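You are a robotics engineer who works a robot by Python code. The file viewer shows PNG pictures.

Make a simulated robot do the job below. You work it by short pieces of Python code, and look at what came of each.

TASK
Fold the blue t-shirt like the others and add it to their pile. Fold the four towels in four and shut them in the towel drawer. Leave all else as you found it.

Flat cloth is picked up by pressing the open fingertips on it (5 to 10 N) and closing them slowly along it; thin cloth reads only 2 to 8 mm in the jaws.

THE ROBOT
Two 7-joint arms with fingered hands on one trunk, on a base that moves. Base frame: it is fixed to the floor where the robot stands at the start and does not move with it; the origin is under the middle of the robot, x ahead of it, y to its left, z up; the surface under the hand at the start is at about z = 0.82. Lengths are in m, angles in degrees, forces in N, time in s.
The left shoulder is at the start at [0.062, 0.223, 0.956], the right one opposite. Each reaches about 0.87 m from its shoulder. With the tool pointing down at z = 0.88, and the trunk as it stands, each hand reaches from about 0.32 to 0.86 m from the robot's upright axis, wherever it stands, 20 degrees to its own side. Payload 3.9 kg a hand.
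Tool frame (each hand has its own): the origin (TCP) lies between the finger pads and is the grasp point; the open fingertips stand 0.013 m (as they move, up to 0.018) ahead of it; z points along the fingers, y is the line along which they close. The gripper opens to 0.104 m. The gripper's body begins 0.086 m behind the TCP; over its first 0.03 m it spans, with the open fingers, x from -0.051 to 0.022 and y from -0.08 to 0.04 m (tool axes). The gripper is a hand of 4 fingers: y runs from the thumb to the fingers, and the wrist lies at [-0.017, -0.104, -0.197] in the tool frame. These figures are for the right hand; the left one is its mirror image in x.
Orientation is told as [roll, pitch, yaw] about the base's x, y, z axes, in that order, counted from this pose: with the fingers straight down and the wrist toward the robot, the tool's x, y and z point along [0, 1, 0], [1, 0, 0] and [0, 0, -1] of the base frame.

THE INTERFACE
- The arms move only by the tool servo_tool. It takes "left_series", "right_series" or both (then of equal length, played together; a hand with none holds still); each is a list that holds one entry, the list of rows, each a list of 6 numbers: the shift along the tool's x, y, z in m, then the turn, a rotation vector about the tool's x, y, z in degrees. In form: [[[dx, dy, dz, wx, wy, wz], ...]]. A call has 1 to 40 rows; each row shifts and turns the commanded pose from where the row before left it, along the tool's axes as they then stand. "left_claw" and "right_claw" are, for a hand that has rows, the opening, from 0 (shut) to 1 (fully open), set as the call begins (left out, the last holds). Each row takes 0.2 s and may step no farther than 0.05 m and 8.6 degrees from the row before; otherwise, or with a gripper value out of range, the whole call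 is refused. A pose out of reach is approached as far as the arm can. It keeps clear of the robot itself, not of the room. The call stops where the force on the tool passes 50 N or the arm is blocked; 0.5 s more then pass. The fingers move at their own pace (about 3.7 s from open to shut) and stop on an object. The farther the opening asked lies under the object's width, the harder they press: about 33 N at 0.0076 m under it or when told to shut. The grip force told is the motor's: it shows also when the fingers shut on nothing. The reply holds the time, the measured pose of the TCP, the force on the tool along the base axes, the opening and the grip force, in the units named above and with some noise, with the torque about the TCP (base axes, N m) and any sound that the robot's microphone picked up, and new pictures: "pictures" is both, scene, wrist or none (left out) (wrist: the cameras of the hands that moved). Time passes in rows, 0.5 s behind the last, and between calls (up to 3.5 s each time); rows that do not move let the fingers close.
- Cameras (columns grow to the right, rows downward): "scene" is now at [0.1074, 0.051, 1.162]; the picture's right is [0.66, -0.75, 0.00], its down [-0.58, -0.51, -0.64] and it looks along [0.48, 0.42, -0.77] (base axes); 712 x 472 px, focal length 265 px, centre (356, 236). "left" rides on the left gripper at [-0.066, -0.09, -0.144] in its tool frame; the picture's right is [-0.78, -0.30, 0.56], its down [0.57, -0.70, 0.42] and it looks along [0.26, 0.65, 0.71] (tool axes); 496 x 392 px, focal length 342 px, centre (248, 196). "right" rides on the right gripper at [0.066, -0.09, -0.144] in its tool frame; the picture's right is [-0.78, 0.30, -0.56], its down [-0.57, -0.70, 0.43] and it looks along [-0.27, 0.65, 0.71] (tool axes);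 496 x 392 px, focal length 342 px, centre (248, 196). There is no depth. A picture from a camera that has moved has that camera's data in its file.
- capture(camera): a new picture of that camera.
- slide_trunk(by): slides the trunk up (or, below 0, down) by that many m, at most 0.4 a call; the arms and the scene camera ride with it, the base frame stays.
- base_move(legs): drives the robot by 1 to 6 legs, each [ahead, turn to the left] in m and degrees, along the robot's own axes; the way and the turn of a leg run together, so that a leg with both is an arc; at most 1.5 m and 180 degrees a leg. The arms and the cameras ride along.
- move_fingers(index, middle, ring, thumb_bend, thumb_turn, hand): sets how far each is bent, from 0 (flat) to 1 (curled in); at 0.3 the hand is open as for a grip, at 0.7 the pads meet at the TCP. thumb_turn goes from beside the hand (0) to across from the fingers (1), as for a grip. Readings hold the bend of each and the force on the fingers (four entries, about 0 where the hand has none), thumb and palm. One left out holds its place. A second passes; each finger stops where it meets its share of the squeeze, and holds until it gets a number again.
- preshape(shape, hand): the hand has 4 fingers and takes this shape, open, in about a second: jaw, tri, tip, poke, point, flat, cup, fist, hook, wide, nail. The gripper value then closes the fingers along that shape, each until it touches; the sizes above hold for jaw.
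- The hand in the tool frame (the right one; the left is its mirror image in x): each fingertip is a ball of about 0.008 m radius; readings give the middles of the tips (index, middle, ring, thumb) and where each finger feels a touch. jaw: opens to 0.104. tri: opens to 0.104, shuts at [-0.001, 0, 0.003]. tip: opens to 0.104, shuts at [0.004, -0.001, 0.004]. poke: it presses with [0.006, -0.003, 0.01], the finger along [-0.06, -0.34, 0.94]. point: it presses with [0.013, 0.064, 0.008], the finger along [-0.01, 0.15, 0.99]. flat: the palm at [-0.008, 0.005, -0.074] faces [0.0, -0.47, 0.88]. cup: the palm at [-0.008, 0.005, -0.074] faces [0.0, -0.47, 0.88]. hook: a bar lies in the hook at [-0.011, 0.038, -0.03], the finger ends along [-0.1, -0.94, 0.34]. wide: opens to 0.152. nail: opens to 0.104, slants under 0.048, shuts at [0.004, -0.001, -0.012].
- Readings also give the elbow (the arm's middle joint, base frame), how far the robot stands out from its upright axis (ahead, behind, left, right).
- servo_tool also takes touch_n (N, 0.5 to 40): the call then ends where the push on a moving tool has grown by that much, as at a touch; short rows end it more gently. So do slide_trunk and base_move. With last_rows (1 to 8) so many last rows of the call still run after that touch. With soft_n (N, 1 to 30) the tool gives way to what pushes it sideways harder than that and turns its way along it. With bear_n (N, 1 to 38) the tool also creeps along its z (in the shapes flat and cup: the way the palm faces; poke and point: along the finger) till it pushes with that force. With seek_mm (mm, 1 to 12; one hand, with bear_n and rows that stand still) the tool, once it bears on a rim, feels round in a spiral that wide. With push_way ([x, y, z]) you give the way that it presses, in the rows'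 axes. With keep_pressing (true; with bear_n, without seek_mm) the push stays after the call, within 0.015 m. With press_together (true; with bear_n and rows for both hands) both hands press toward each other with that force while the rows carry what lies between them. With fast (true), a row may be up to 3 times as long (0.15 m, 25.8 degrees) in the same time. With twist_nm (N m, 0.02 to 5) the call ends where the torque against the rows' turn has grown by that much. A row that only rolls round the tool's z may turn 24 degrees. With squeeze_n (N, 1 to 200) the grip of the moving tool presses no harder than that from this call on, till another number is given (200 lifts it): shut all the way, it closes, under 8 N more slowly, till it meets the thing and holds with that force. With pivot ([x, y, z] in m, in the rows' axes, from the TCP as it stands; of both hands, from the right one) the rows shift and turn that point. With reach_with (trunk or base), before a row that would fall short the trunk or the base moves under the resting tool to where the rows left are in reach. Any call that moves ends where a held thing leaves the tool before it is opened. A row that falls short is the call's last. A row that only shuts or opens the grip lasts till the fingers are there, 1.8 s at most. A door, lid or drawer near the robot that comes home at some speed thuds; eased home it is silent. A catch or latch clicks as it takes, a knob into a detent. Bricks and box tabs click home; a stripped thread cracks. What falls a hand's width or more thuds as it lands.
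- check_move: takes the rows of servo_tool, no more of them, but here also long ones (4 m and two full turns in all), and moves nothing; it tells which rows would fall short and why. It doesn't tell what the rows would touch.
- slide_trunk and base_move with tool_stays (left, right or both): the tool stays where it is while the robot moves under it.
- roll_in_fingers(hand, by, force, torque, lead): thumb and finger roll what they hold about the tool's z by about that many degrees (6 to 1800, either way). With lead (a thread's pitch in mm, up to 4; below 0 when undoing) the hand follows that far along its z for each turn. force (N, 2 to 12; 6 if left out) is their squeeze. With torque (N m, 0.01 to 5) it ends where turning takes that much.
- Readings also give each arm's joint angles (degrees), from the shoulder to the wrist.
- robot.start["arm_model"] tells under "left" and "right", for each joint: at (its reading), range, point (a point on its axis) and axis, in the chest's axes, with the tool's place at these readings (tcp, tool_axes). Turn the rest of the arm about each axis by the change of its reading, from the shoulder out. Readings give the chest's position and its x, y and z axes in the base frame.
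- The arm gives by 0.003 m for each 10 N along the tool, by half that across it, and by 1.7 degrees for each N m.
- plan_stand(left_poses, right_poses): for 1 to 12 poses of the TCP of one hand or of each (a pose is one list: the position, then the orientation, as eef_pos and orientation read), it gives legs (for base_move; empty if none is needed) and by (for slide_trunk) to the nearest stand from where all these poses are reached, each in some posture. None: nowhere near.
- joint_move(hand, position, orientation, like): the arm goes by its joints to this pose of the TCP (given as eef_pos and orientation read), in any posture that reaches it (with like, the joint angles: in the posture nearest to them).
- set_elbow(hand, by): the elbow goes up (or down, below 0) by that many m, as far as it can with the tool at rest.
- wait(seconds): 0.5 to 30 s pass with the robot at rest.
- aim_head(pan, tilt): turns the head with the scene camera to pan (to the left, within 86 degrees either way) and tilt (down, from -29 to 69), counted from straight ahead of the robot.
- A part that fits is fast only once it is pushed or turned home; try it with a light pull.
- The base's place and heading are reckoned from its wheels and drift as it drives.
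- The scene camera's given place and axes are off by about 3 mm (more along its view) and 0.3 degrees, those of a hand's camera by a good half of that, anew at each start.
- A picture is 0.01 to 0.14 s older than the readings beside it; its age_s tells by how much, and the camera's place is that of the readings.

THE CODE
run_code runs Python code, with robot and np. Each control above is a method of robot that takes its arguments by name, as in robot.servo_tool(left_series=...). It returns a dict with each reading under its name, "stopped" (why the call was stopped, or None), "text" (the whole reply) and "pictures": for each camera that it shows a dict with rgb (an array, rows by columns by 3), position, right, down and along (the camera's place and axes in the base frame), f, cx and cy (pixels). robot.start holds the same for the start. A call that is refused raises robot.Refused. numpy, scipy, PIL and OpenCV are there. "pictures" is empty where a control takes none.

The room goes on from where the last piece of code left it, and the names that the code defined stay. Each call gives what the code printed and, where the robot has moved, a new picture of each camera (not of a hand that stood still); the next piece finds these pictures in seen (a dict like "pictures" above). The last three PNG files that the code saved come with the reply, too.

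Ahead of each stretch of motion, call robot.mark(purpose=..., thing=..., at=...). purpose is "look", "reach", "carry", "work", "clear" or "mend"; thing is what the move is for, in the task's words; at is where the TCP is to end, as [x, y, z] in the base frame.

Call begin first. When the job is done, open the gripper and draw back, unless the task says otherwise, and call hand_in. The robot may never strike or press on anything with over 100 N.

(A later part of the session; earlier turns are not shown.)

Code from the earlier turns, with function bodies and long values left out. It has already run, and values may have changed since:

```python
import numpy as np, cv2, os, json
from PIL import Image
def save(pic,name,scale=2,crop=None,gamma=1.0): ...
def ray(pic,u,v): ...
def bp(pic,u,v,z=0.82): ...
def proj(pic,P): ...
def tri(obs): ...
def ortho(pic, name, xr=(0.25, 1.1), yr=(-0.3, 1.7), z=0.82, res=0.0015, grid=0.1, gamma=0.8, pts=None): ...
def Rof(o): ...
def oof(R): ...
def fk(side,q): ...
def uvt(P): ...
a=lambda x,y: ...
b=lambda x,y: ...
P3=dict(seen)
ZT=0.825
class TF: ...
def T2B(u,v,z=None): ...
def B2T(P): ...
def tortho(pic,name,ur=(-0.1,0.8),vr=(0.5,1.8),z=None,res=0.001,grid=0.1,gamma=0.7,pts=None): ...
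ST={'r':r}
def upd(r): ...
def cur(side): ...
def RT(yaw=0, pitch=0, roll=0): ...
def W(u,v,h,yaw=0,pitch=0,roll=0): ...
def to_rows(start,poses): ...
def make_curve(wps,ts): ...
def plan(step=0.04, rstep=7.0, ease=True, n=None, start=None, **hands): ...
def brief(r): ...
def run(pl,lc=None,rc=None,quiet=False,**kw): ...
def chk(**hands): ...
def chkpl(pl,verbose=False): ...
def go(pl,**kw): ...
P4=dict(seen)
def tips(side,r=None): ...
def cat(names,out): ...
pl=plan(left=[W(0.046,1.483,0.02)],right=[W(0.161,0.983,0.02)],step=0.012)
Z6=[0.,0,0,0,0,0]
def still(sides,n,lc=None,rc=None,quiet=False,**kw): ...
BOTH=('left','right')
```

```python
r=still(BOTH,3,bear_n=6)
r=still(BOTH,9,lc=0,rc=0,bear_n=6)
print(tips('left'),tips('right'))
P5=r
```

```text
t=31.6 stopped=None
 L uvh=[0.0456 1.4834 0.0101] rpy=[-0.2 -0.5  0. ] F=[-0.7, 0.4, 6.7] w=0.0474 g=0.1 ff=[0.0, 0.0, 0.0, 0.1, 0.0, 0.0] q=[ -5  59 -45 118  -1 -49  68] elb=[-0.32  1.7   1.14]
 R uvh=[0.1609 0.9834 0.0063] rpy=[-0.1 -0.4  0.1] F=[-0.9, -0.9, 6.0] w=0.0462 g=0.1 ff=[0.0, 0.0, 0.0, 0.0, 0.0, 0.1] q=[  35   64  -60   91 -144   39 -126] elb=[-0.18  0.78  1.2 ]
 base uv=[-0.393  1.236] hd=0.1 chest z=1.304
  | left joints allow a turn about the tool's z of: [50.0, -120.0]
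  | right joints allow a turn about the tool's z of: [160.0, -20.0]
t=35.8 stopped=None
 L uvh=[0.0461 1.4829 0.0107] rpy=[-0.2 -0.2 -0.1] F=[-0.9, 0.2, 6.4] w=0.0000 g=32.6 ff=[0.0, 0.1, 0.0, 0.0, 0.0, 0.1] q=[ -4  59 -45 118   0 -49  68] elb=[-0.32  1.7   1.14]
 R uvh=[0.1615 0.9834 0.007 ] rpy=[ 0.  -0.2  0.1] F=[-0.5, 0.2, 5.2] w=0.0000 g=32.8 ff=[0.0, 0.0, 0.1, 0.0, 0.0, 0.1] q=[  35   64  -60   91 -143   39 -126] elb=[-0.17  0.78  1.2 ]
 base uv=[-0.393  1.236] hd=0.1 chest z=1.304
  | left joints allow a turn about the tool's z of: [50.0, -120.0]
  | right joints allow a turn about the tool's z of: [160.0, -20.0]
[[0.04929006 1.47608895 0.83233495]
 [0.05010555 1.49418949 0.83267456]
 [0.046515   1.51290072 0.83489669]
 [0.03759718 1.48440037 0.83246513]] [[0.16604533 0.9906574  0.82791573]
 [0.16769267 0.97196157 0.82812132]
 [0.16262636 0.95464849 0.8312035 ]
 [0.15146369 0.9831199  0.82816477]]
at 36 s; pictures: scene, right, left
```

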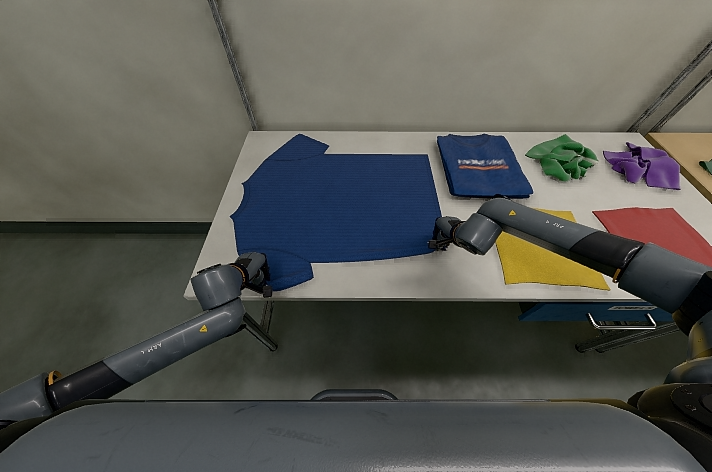

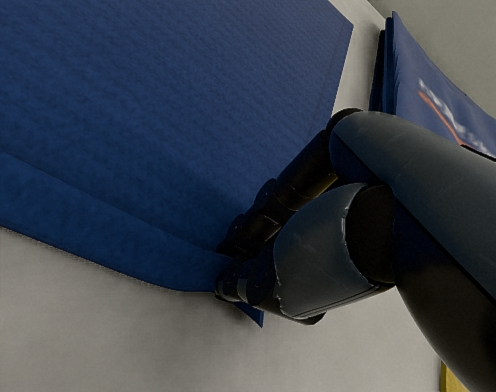

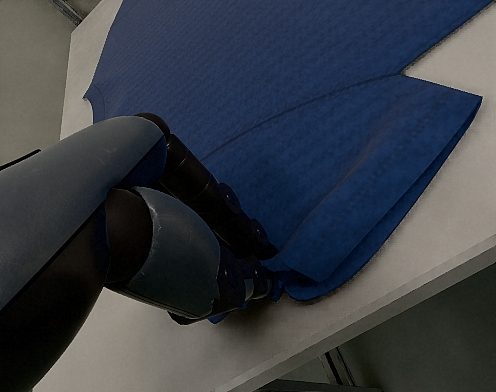

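```python
save(seen['left'],'a.png',4,crop=(170,130,470,350),gamma=0.5)
save(seen['right'],'b.png',4,crop=(100,160,370,360),gamma=0.5)
print(r['text'])
```

```text
clock: 35.8
left_eef_pos: [0.3894, 1.5438, 0.8357]
left_orientation: [-0.2, -0.2, 3.0]
left_ft_force: [-0.9, 0.2, 6.4]
left_mean force: [-0.03, -0.39, 5.93]
left_wrist_torque: [0.01, 0.03, -0.01]
left_gripper_width: 0.0
left_grasp_force: 32.6
left_shape: jaw
left_bend: [0.7, 0.71, 0.72, 0.7, 1.0]
left_finger forces: [0.0, 0.1, 0.0, 0.0, 0.0, 0.1]
left_fingertips: [[-0.0068, 0.0032, 0.0034], [0.0113, 0.004, 0.003], [0.03, 0.0004, 0.0007], [0.0015, -0.0085, 0.0032]]
left_joint angles: [-4.3, 59.4, -44.9, 117.6, -0.1, -49.1, 68.0]
left_elbow: [0.009, 1.7397, 1.1382]
right_eef_pos: [0.5313, 1.0512, 0.832]
right_orientation: [0.0, -0.2, 3.2]
right_ft_force: [-0.5, 0.2, 5.2]
right_mean force: [-0.43, 0.07, 5.94]
right_wrist_torque: [0.1, -0.08, 0.05]
right_gripper_width: 0.0
right_grasp_force: 32.8
right_shape: jaw
right_bend: [0.68, 0.7, 0.72, 0.7, 1.0]
right_finger forces: [0.0, 0.0, 0.1, 0.0, 0.0, 0.1]
right_fingertips: [[0.0072, 0.0045, 0.0041], [-0.0115, 0.0061, 0.0039], [-0.0288, 0.001, 0.0008], [-0.0003, -0.0101, 0.0038]]
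right_joint angles: [34.9, 63.8, -60.2, 90.6, -142.9, 39.1, -126.1]
right_elbow: [0.2061, 0.8318, 1.2019]
left joints allow a turn about the tool's z of: [50.0, -120.0]
right joints allow a turn about the tool's z of: [160.0, -20.0]
trunk travel left (down, up): [-0.757, 0.183]
robot x, y, heading: [-0.0357, 1.2739, 3.2]
stands out: [0.61, 0.24, 0.54, 0.52]
chest position: [-0.0386, 1.2751, 1.304]
chest axes: [[0.9985, 0.0549, 0.0011], [-0.0549, 0.9985, -0.0001], [-0.0011, 0.0001, 1.0]]
head pan, tilt: [0.0, 55.0]
at 36 s; pictures: a.png, b.png
```

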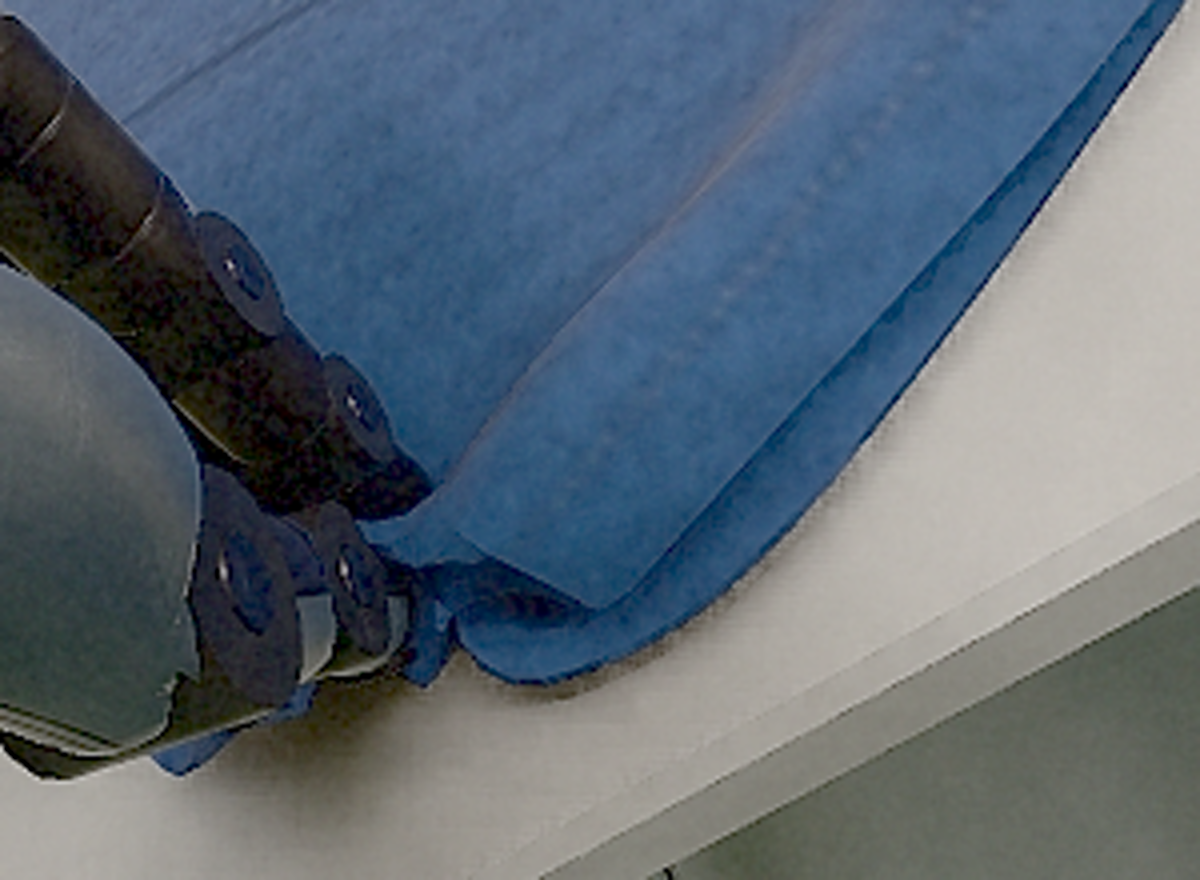

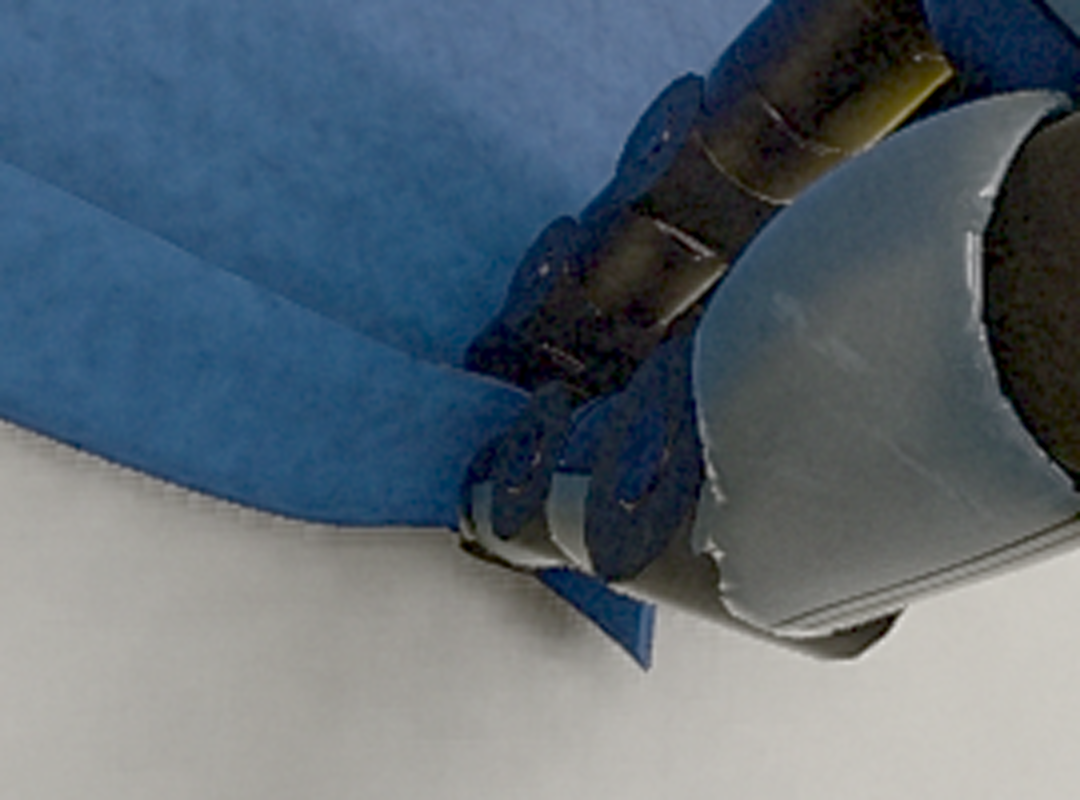

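```python
robot.mark(purpose="work",thing="blue t-shirt (draw nearer, fold near side in)",at=list(T2B(0.008,0.983,ZT+0.025)))
pl=plan(left=[W(0.035,1.484,0.028),W(-0.105,1.484,0.03)],right=[W(0.15,0.982,0.022),W(0.01,0.982,0.022)],step=0.016)
r=go(pl)
```

```text
t=38.9 stopped=None
 L uvh=[-0.105   1.4843  0.0274] rpy=[0.  0.2 0.2] F=[0.6, -0.2, -0.1] w=0.0000 g=33.3 ff=[0.0, 0.0, 0.1, 0.0, 0.1, 0.1] q=[-36  68 -38 134 -24 -46  80] elb=[-0.43  1.71  1.2 ]
 R uvh=[0.009  0.9822 0.0203] rpy=[-0.1  0.5 -0.4] F=[-0.3, 0.1, 0.1] w=0.0000 g=32.8 ff=[0.1, 0.0, 0.1, 0.0, 0.1, 0.1] q=[  18   81  -56  122 -161   46 -105] elb=[-0.26  0.74  1.25]
 base uv=[-0.393  1.236] hd=0.1 chest z=1.305
  | left joints allow a turn about the tool's z of: [60.0, -110.0]
  | right joints allow a turn about the tool's z of: [360.0, -30.0]
at 39 s; pictures: scene, right, left
```

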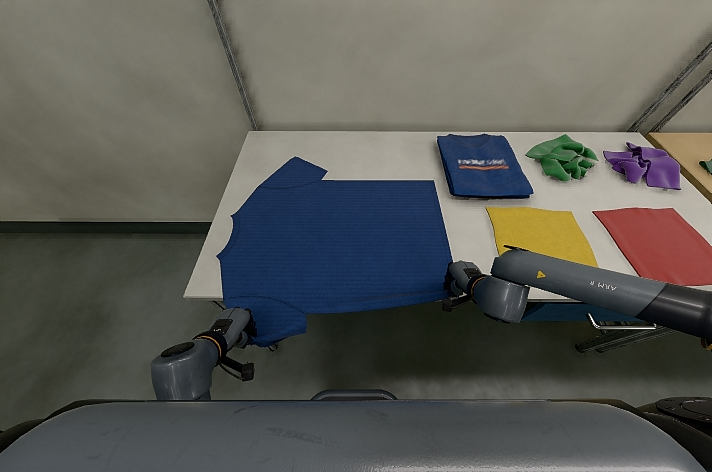

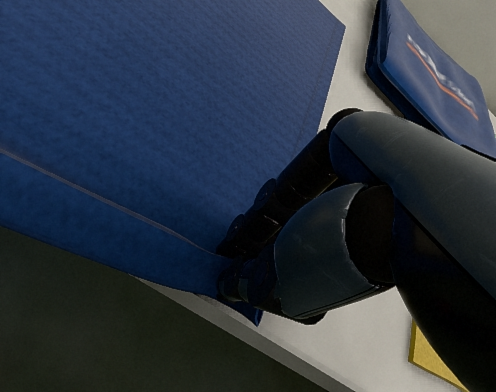

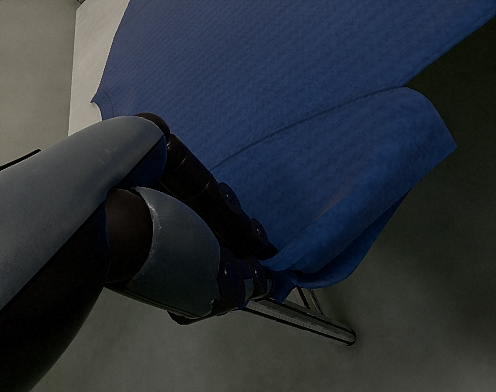

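```python
ZT=0.822
P6=dict(seen)
tortho(P6['scene'],'a.png',vr=(0.85,1.75),ur=(-0.2,0.65),grid=0.05,res=0.0008,pts=[tips('left')[1],tips('right')[1]],z=0.828)
```

```text
at 39 s; pictures: a.png
```

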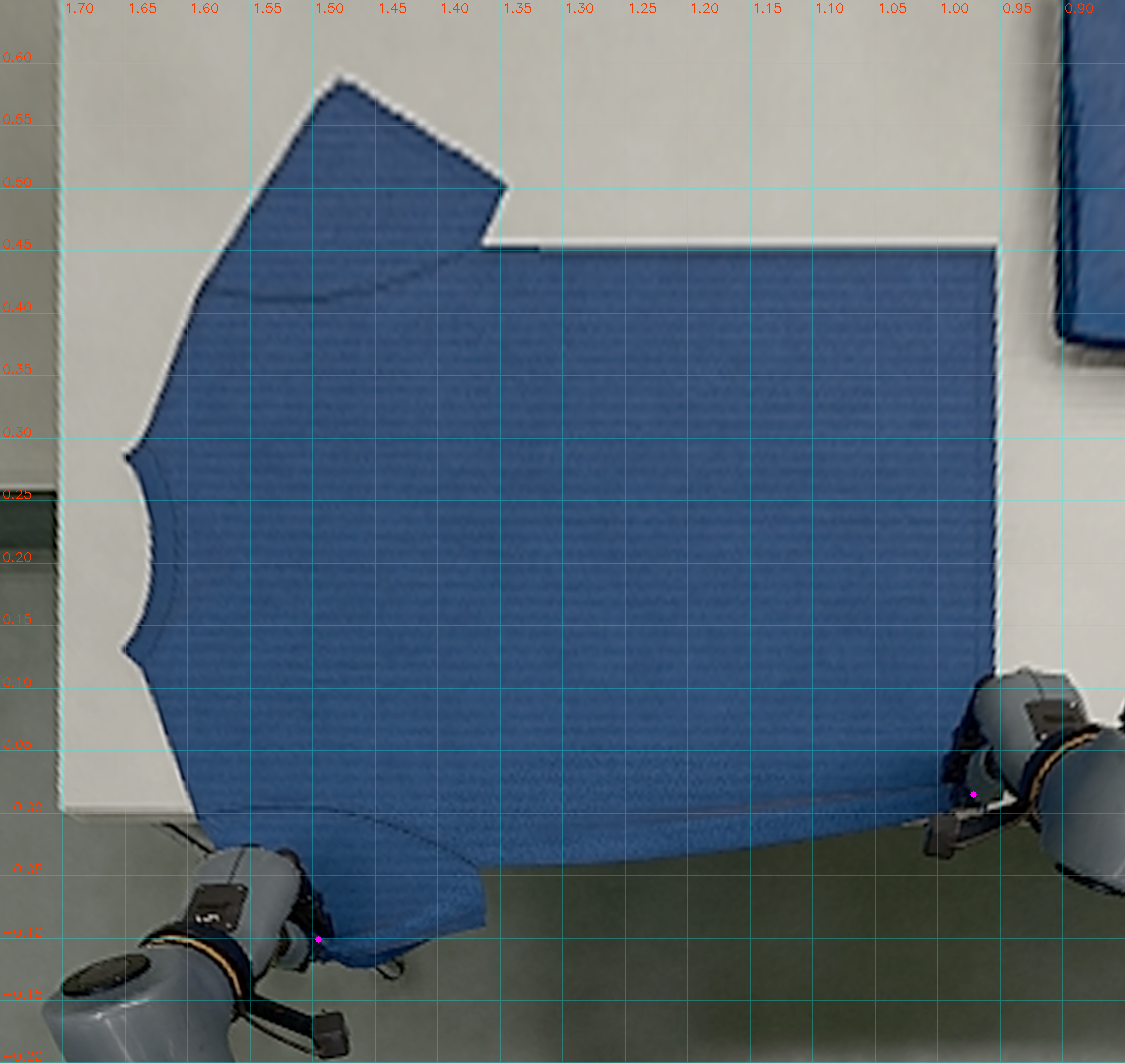

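```python
robot.mark(purpose="work",thing="blue t-shirt (fold near side in)",at=list(T2B(0.113,0.982,ZT+0.023)))
L=[W(-0.05,1.484,0.085,pitch=3),W(0.02,1.484,0.145,pitch=8),W(0.09,1.484,0.15,pitch=15),W(0.17,1.484,0.105,pitch=24),W(0.226,1.484,0.028,pitch=30)]
Rr=[W(0.025,0.982,0.045,pitch=3),W(0.05,0.982,0.066,pitch=8),W(0.075,0.982,0.068,pitch=15),W(0.10,0.982,0.052,pitch=24),W(0.116,0.982,0.024,pitch=30)]
pl=plan(left=L,right=Rr,step=0.025)
r=go(pl)
```

```text
t=43.4 stopped=None
 L uvh=[0.2255 1.4828 0.0278] rpy=[-0.1 30.  -0.4] F=[-0.1, -0.3, 0.5] w=0.0000 g=32.9 ff=[0.0, 0.0, 0.0, 0.0, 0.0, 0.0] q=[ 45  36 -52  64  56 -72  30] elb=[-0.1   1.58  1.16]
 R uvh=[0.1167 0.9821 0.024 ] rpy=[ 0.1 29.6  0. ] F=[-0.3, -0.5, 0.0] w=0.0000 g=33.0 ff=[0.1, 0.0, 0.0, 0.1, 0.0, 0.1] q=[  42   59  -62   78 -109   62 -153] elb=[-0.14  0.8   1.21]
 base uv=[-0.393  1.236] hd=0.1 chest z=1.305
  | left joints allow a turn about the tool's z of: [40.0, -60.0]
  | right joints allow a turn about the tool's z of: [110.0, -10.0]
at 43 s; pictures: scene, right, left
```

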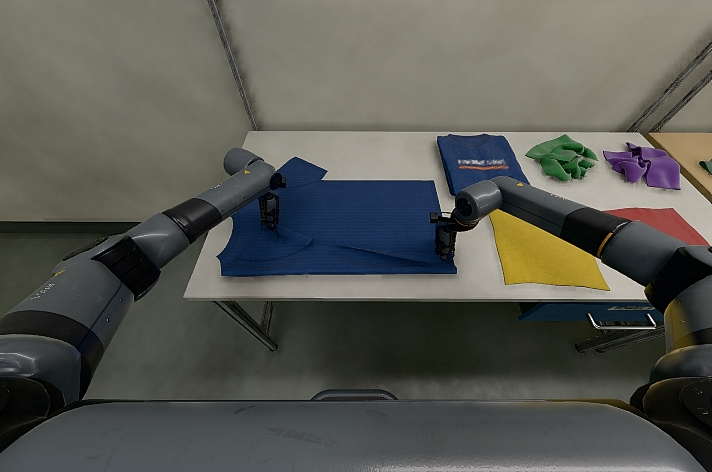

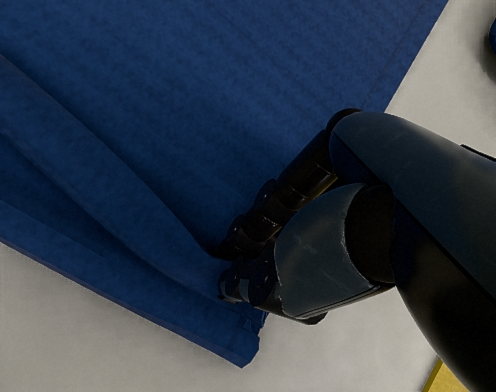

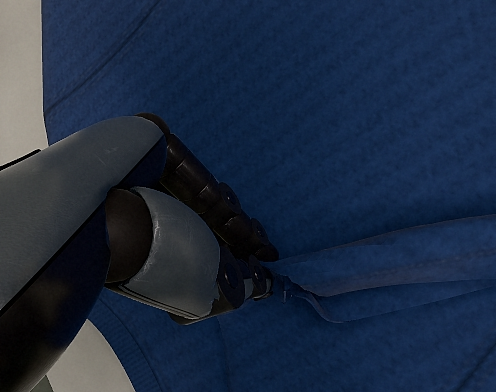

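```python
P7=dict(seen)
def enh(im,lo=0.5,hi=99.5,g=0.8):
    im=np.asarray(im).astype(float);return im
def blue(pic,name,scale=3,crop=None,gain=2.3):
    im=np.asarray(pic['rgb'] if isinstance(pic,dict) else pic).astype(np.float32)
    if crop is not None:
        x0,y0,x1,y1=crop; im=im[y0:y1,x0:x1]
    im=cv2.resize(im,None,fx=scale,fy=scale,interpolation=cv2.INTER_CUBIC)
    Image.fromarray(np.clip(im*gain,0,255).astype(np.uint8)).save(name)
tortho(P7['scene'],'a.png',vr=(0.85,1.75),ur=(-0.05,0.5),grid=0.05,res=0.0007,z=0.828,gamma=0.55)
blue(P7['left'],'b.png',2);blue(P7['right'],'c.png',2)
```

```text
at 43 s; pictures: a.png, b.png, c.png
```

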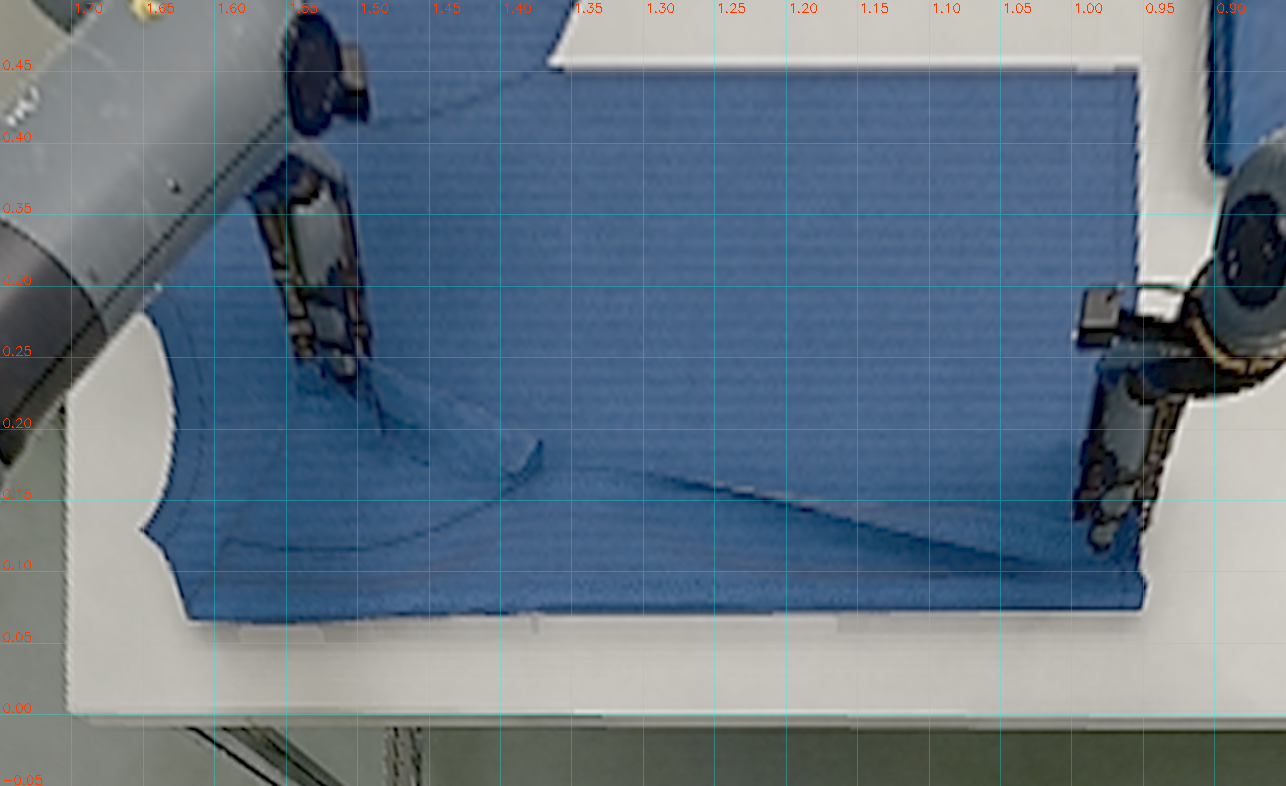

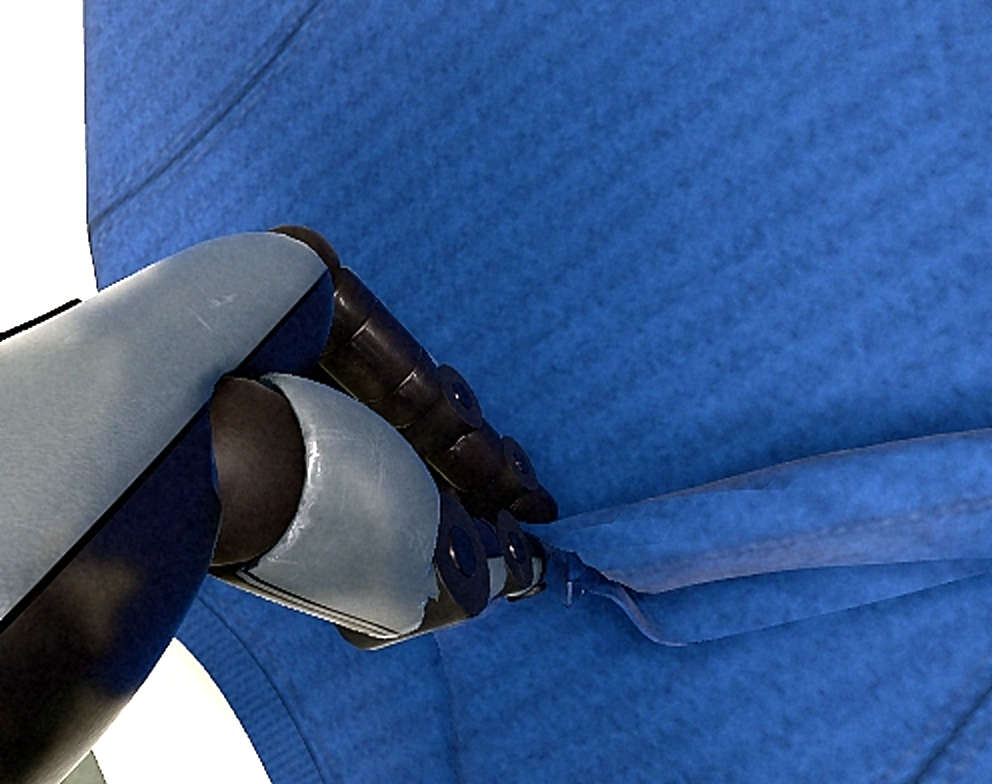

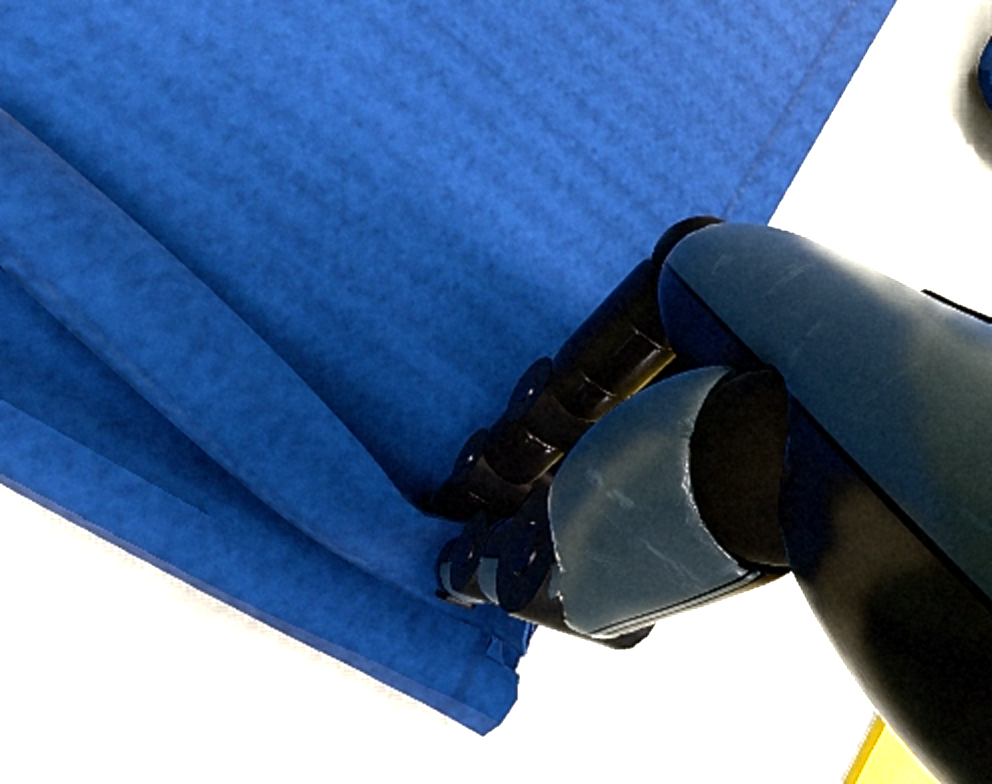

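```python
robot.mark(purpose="clear",thing="blue t-shirt",at=list(T2B(0.14,0.982,ZT+0.032)))
pl=plan(left=[W(0.248,1.484,0.035,pitch=25)],right=[W(0.138,0.982,0.031,pitch=25)],n=8,ease=False)
r=go(pl,lc=0.42,rc=0.42)
```

```text
t=45.3 stopped=None
 L uvh=[0.2486 1.484  0.0349] rpy=[ 0.  25.2  0.1] F=[0.0, 0.3, 0.0] w=0.0441 g=0.2 ff=[0.0, 0.0, 0.1, 0.0, 0.1, 0.1] q=[ 46  36 -51  63  54 -68  30] elb=[-0.1   1.58  1.16]
 R uvh=[0.1382 0.9825 0.031 ] rpy=[ 0.1 25.3  0. ] F=[-0.6, -0.7, 0.3] w=0.0441 g=0.1 ff=[0.0, 0.0, 0.0, 0.0, 0.0, 0.0] q=[  43   60  -61   78 -111   59 -152] elb=[-0.14  0.8   1.21]
 base uv=[-0.393  1.236] hd=0.1 chest z=1.305
  | left joints allow a turn about the tool's z of: [40.0, -60.0]
  | right joints allow a turn about the tool's z of: [110.0, -10.0]
at 45 s; pictures: scene, right, left
```

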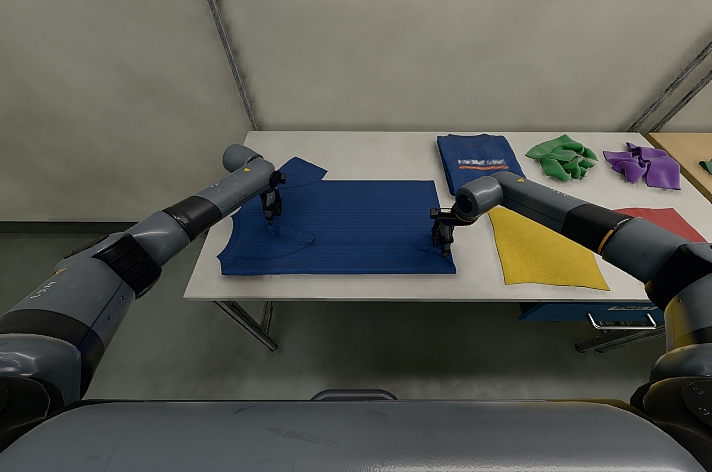

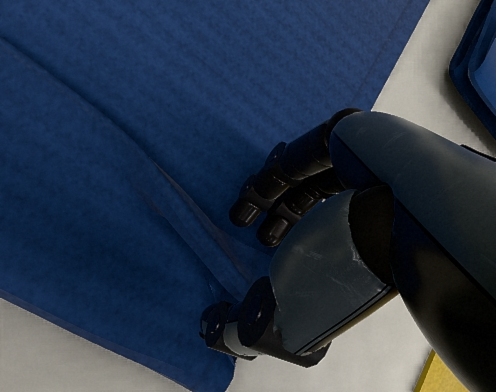

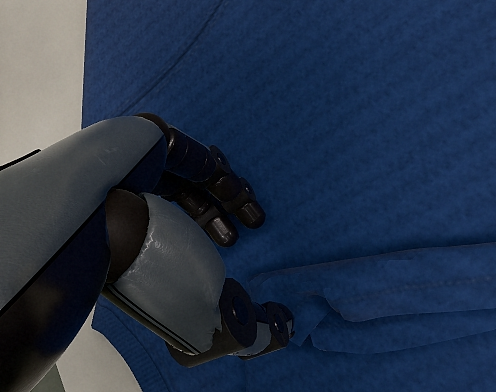

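```python
P8=dict(seen)
tortho(P8['scene'],'a.png',vr=(0.85,1.75),ur=(-0.05,0.5),grid=0.05,res=0.0007,z=0.828,gamma=0.55)
blue(P8['left'],'b.png',3,crop=(150,150,496,392));blue(P8['right'],'c.png',3,crop=(50,100,380,392))
print(tips('left'),tips('right'))
```

```text
[[0.27333019 1.47488203 0.84075745]
 [0.27409717 1.49538407 0.84015071]
 [0.27584367 1.51578863 0.8435039 ]
 [0.21934836 1.48344334 0.86747516]] [[0.16371092 0.99171765 0.83662513]
 [0.16384072 0.97151726 0.83686448]
 [0.16394909 0.95111214 0.8401001 ]
 [0.10837696 0.98137169 0.86298673]]
at 45 s; pictures: a.png, b.png, c.png
```

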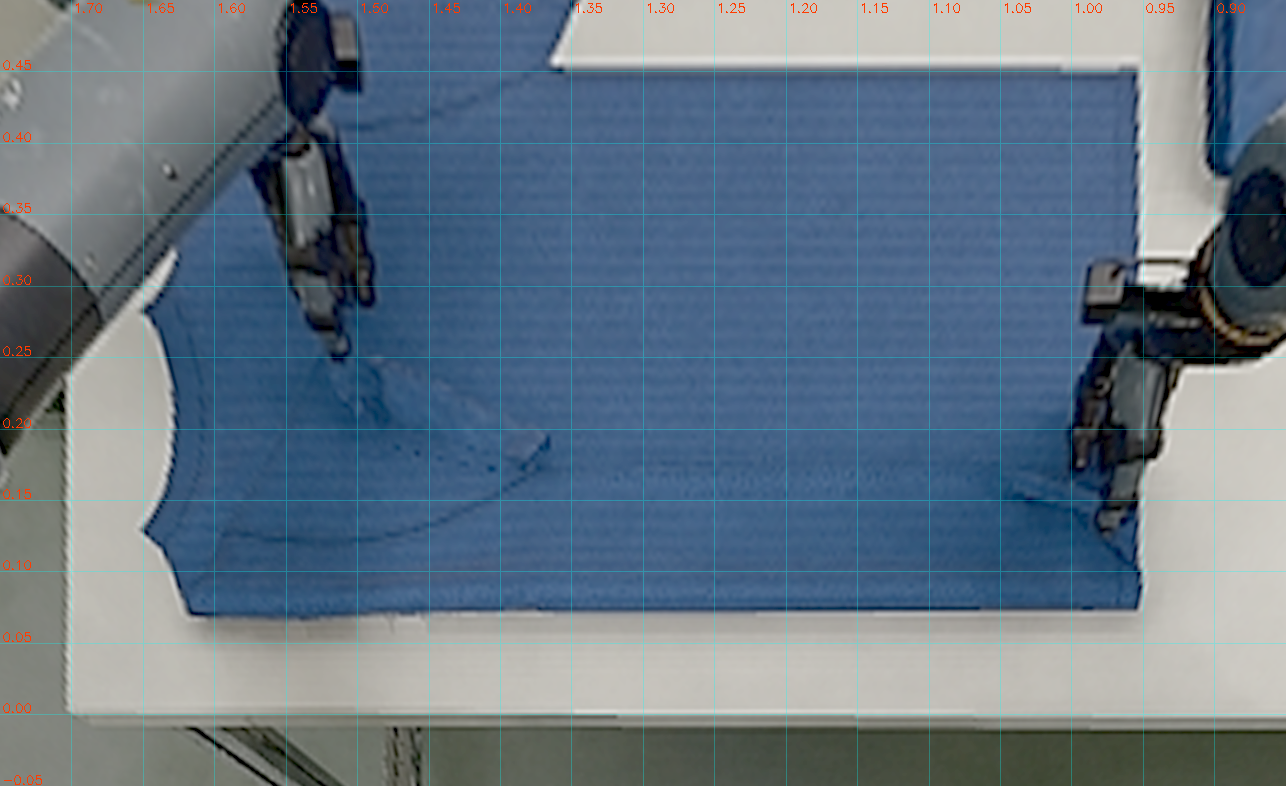

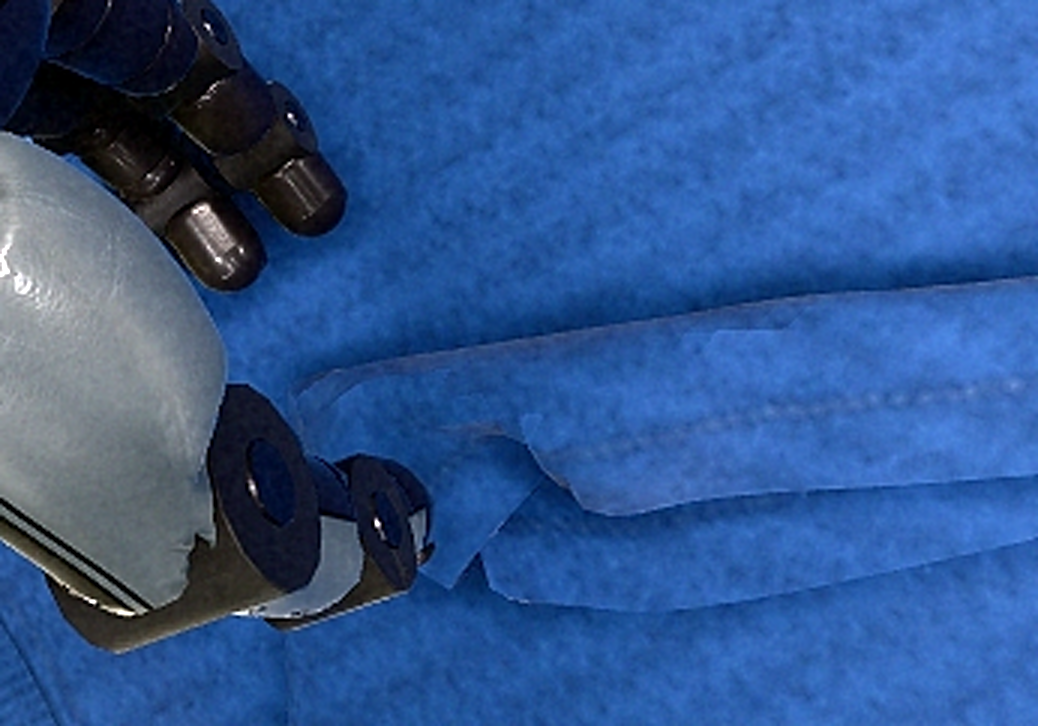

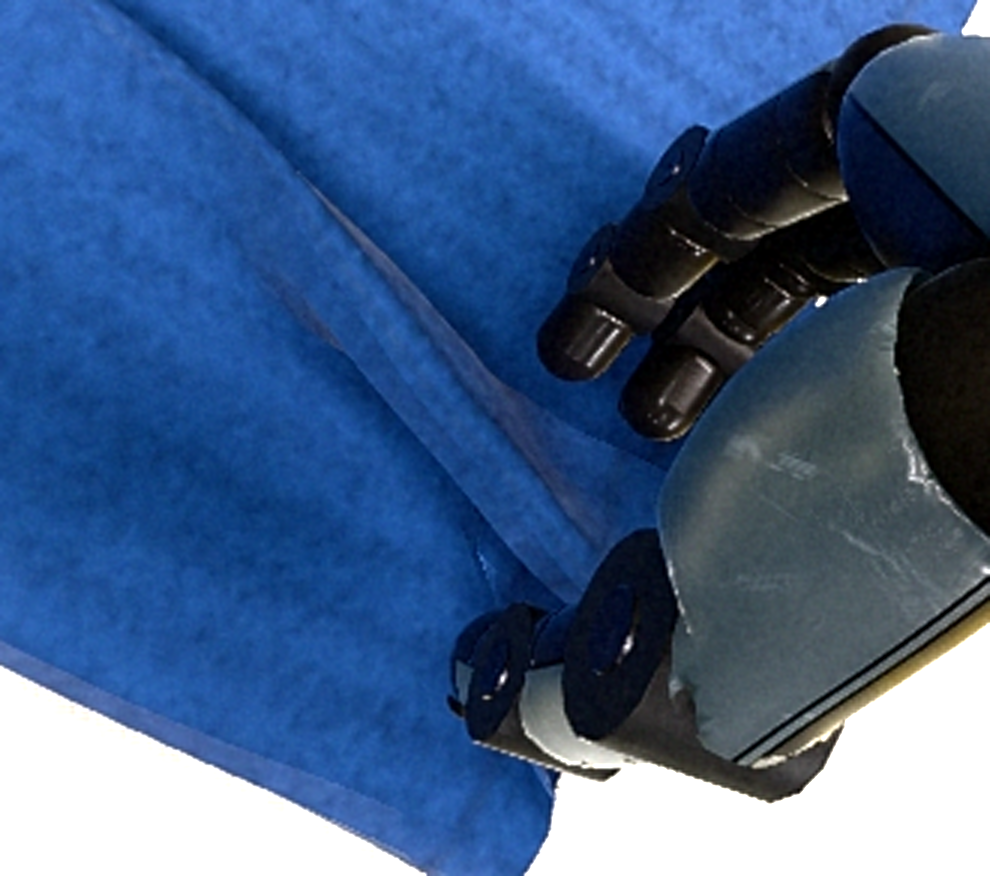

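```python
robot.mark(purpose="work",thing="blue t-shirt (smooth the folded-in side)",at=list(T2B(0.22,0.978,ZT+0.028)))
L=[W(0.212,1.482,0.048,pitch=0),W(0.203,1.480,0.031,pitch=-20),W(0.33,1.478,0.030,pitch=-20),W(0.36,1.48,0.07,pitch=-12)]
Rr=[W(0.118,0.978,0.046,pitch=0),W(0.116,0.974,0.029,pitch=-20),W(0.215,0.974,0.027,pitch=-20),W(0.26,0.98,0.07,pitch=-12)]
pl=plan(left=L,right=Rr,step=0.018)
r=go(pl)
P9=robot.capture(camera='scene')['pictures']
tortho(P9['scene'],'a.png',vr=(0.85,1.75),ur=(-0.05,0.5),grid=0.05,res=0.0007,z=0.828,gamma=0.55)
```

```text
t=50.0 stopped=None
 L uvh=[0.3587 1.4809 0.0702] rpy=[ -0.2 -12.   -0.3] F=[0.0, 0.1, -0.1] w=0.0441 g=0.0 ff=[0.0, 0.0, 0.0, 0.1, 0.0, 0.0] q=[ 42  38 -55  63  20 -33  55] elb=[-0.11  1.59  1.14]
 R uvh=[0.2597 0.9805 0.0694] rpy=[ -0.3 -12.2   0.2] F=[-0.5, -0.8, 0.4] w=0.0441 g=0.0 ff=[0.1, 0.1, 0.0, 0.1, 0.1, 0.1] q=[  23   48  -29   83 -150   40 -149] elb=[-0.19  0.82  1.13]
 base uv=[-0.393  1.236] hd=0.1 chest z=1.304
  | left joints allow a turn about the tool's z of: [20.0, -70.0]
  | right joints allow a turn about the tool's z of: [10.0, -10.0]
at 50 s; pictures: scene, right, left, a.png
```

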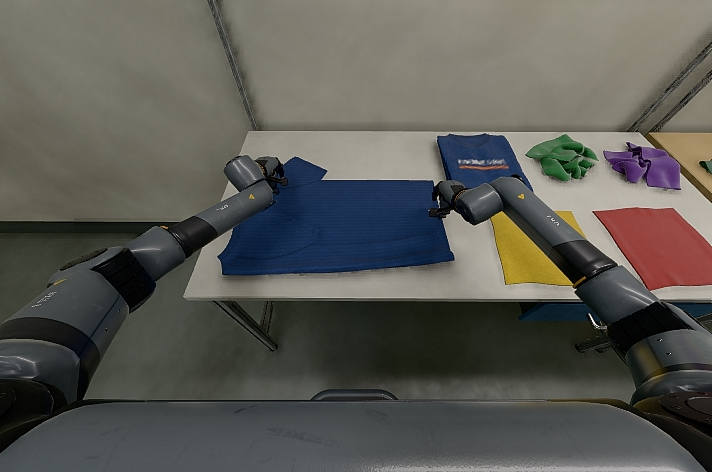

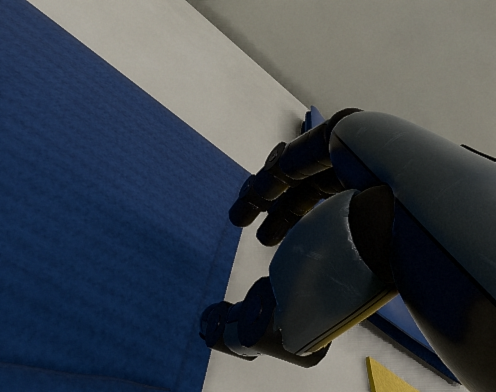

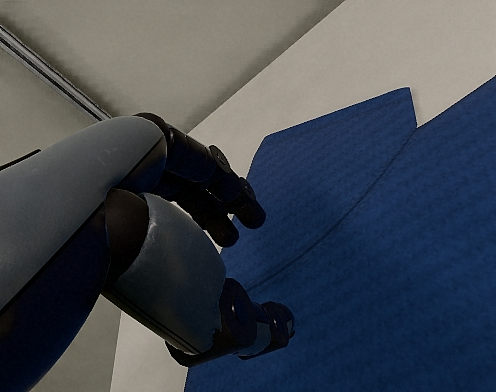

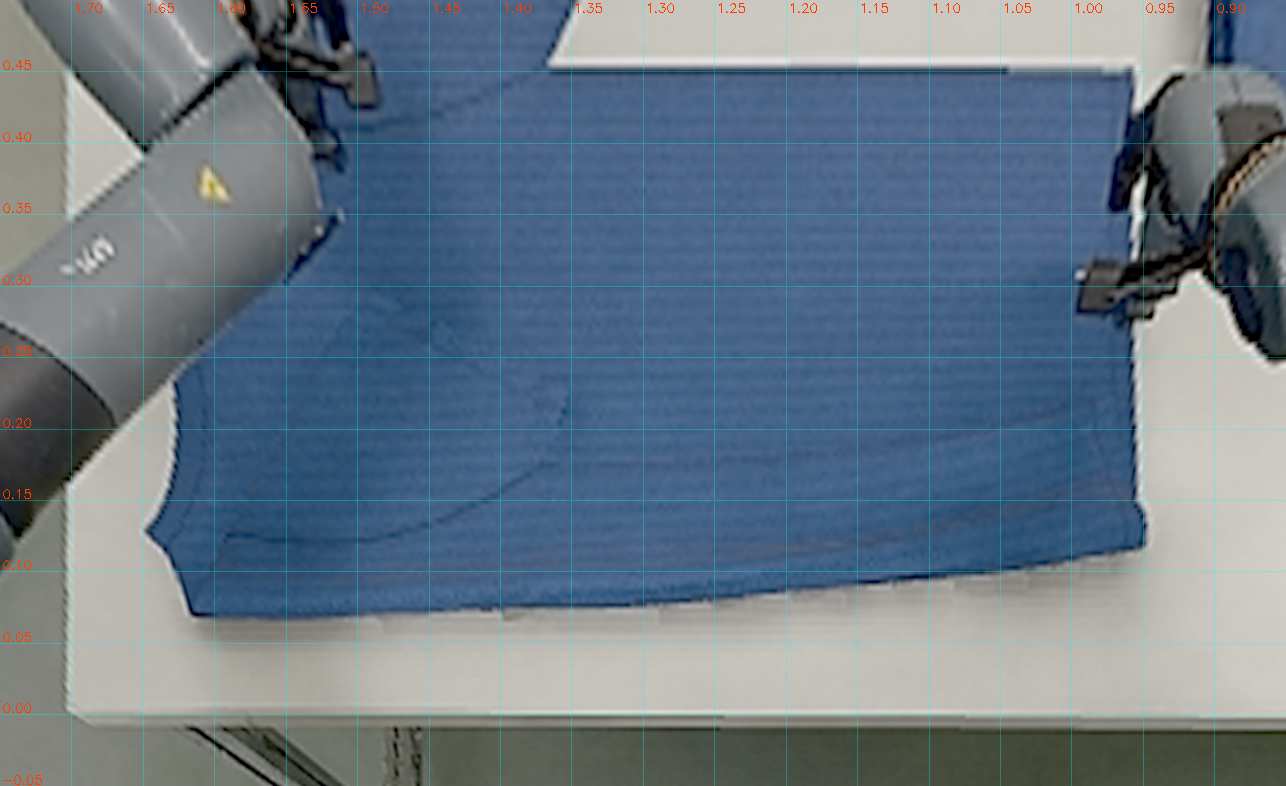

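```python
robot.mark(purpose="mend",thing="blue t-shirt (fold dragged in at the hem)",at=list(T2B(0.148,0.975,ZT+0.026)))
pl=plan(right=[W(0.17,0.977,0.072,pitch=-18),W(0.148,0.975,0.058,pitch=-20)],step=0.03)
r=go(pl)
P10=robot.capture(camera='right')['pictures']
blue(P10['right'],'a.png',2.5)
tortho(P10['right'],'b.png',vr=(0.9,1.3),ur=(0.03,0.35),grid=0.02,res=0.0004,z=0.826,gamma=0.5,pts=tips('right'))
```

```text
t=51.7 stopped=None
 L uvh=[0.3595 1.4808 0.0702] rpy=[ -0.2 -12.   -0.2] F=[-0.4, 0.3, 0.0] w=0.0441 g=0.0 ff=[0.0, 0.0, 0.1, 0.0, 0.0, 0.0] q=[ 42  37 -55  62  20 -33  54] elb=[-0.11  1.59  1.15]
 R uvh=[0.1475 0.9744 0.0588] rpy=[  0.  -20.    0.1] F=[-0.9, -0.7, 0.0] w=0.0441 g=0.0 ff=[0.0, 0.1, 0.0, 0.1, 0.0, 0.0] q=[  -9   38   -8  106 -164   35 -156] elb=[-0.34  0.84  1.07]
 base uv=[-0.393  1.236] hd=0.1 chest z=1.305
  | right joints allow a turn about the tool's z of: [0.0, -30.0]
at 52 s; pictures: scene, right, a.png, b.png
```

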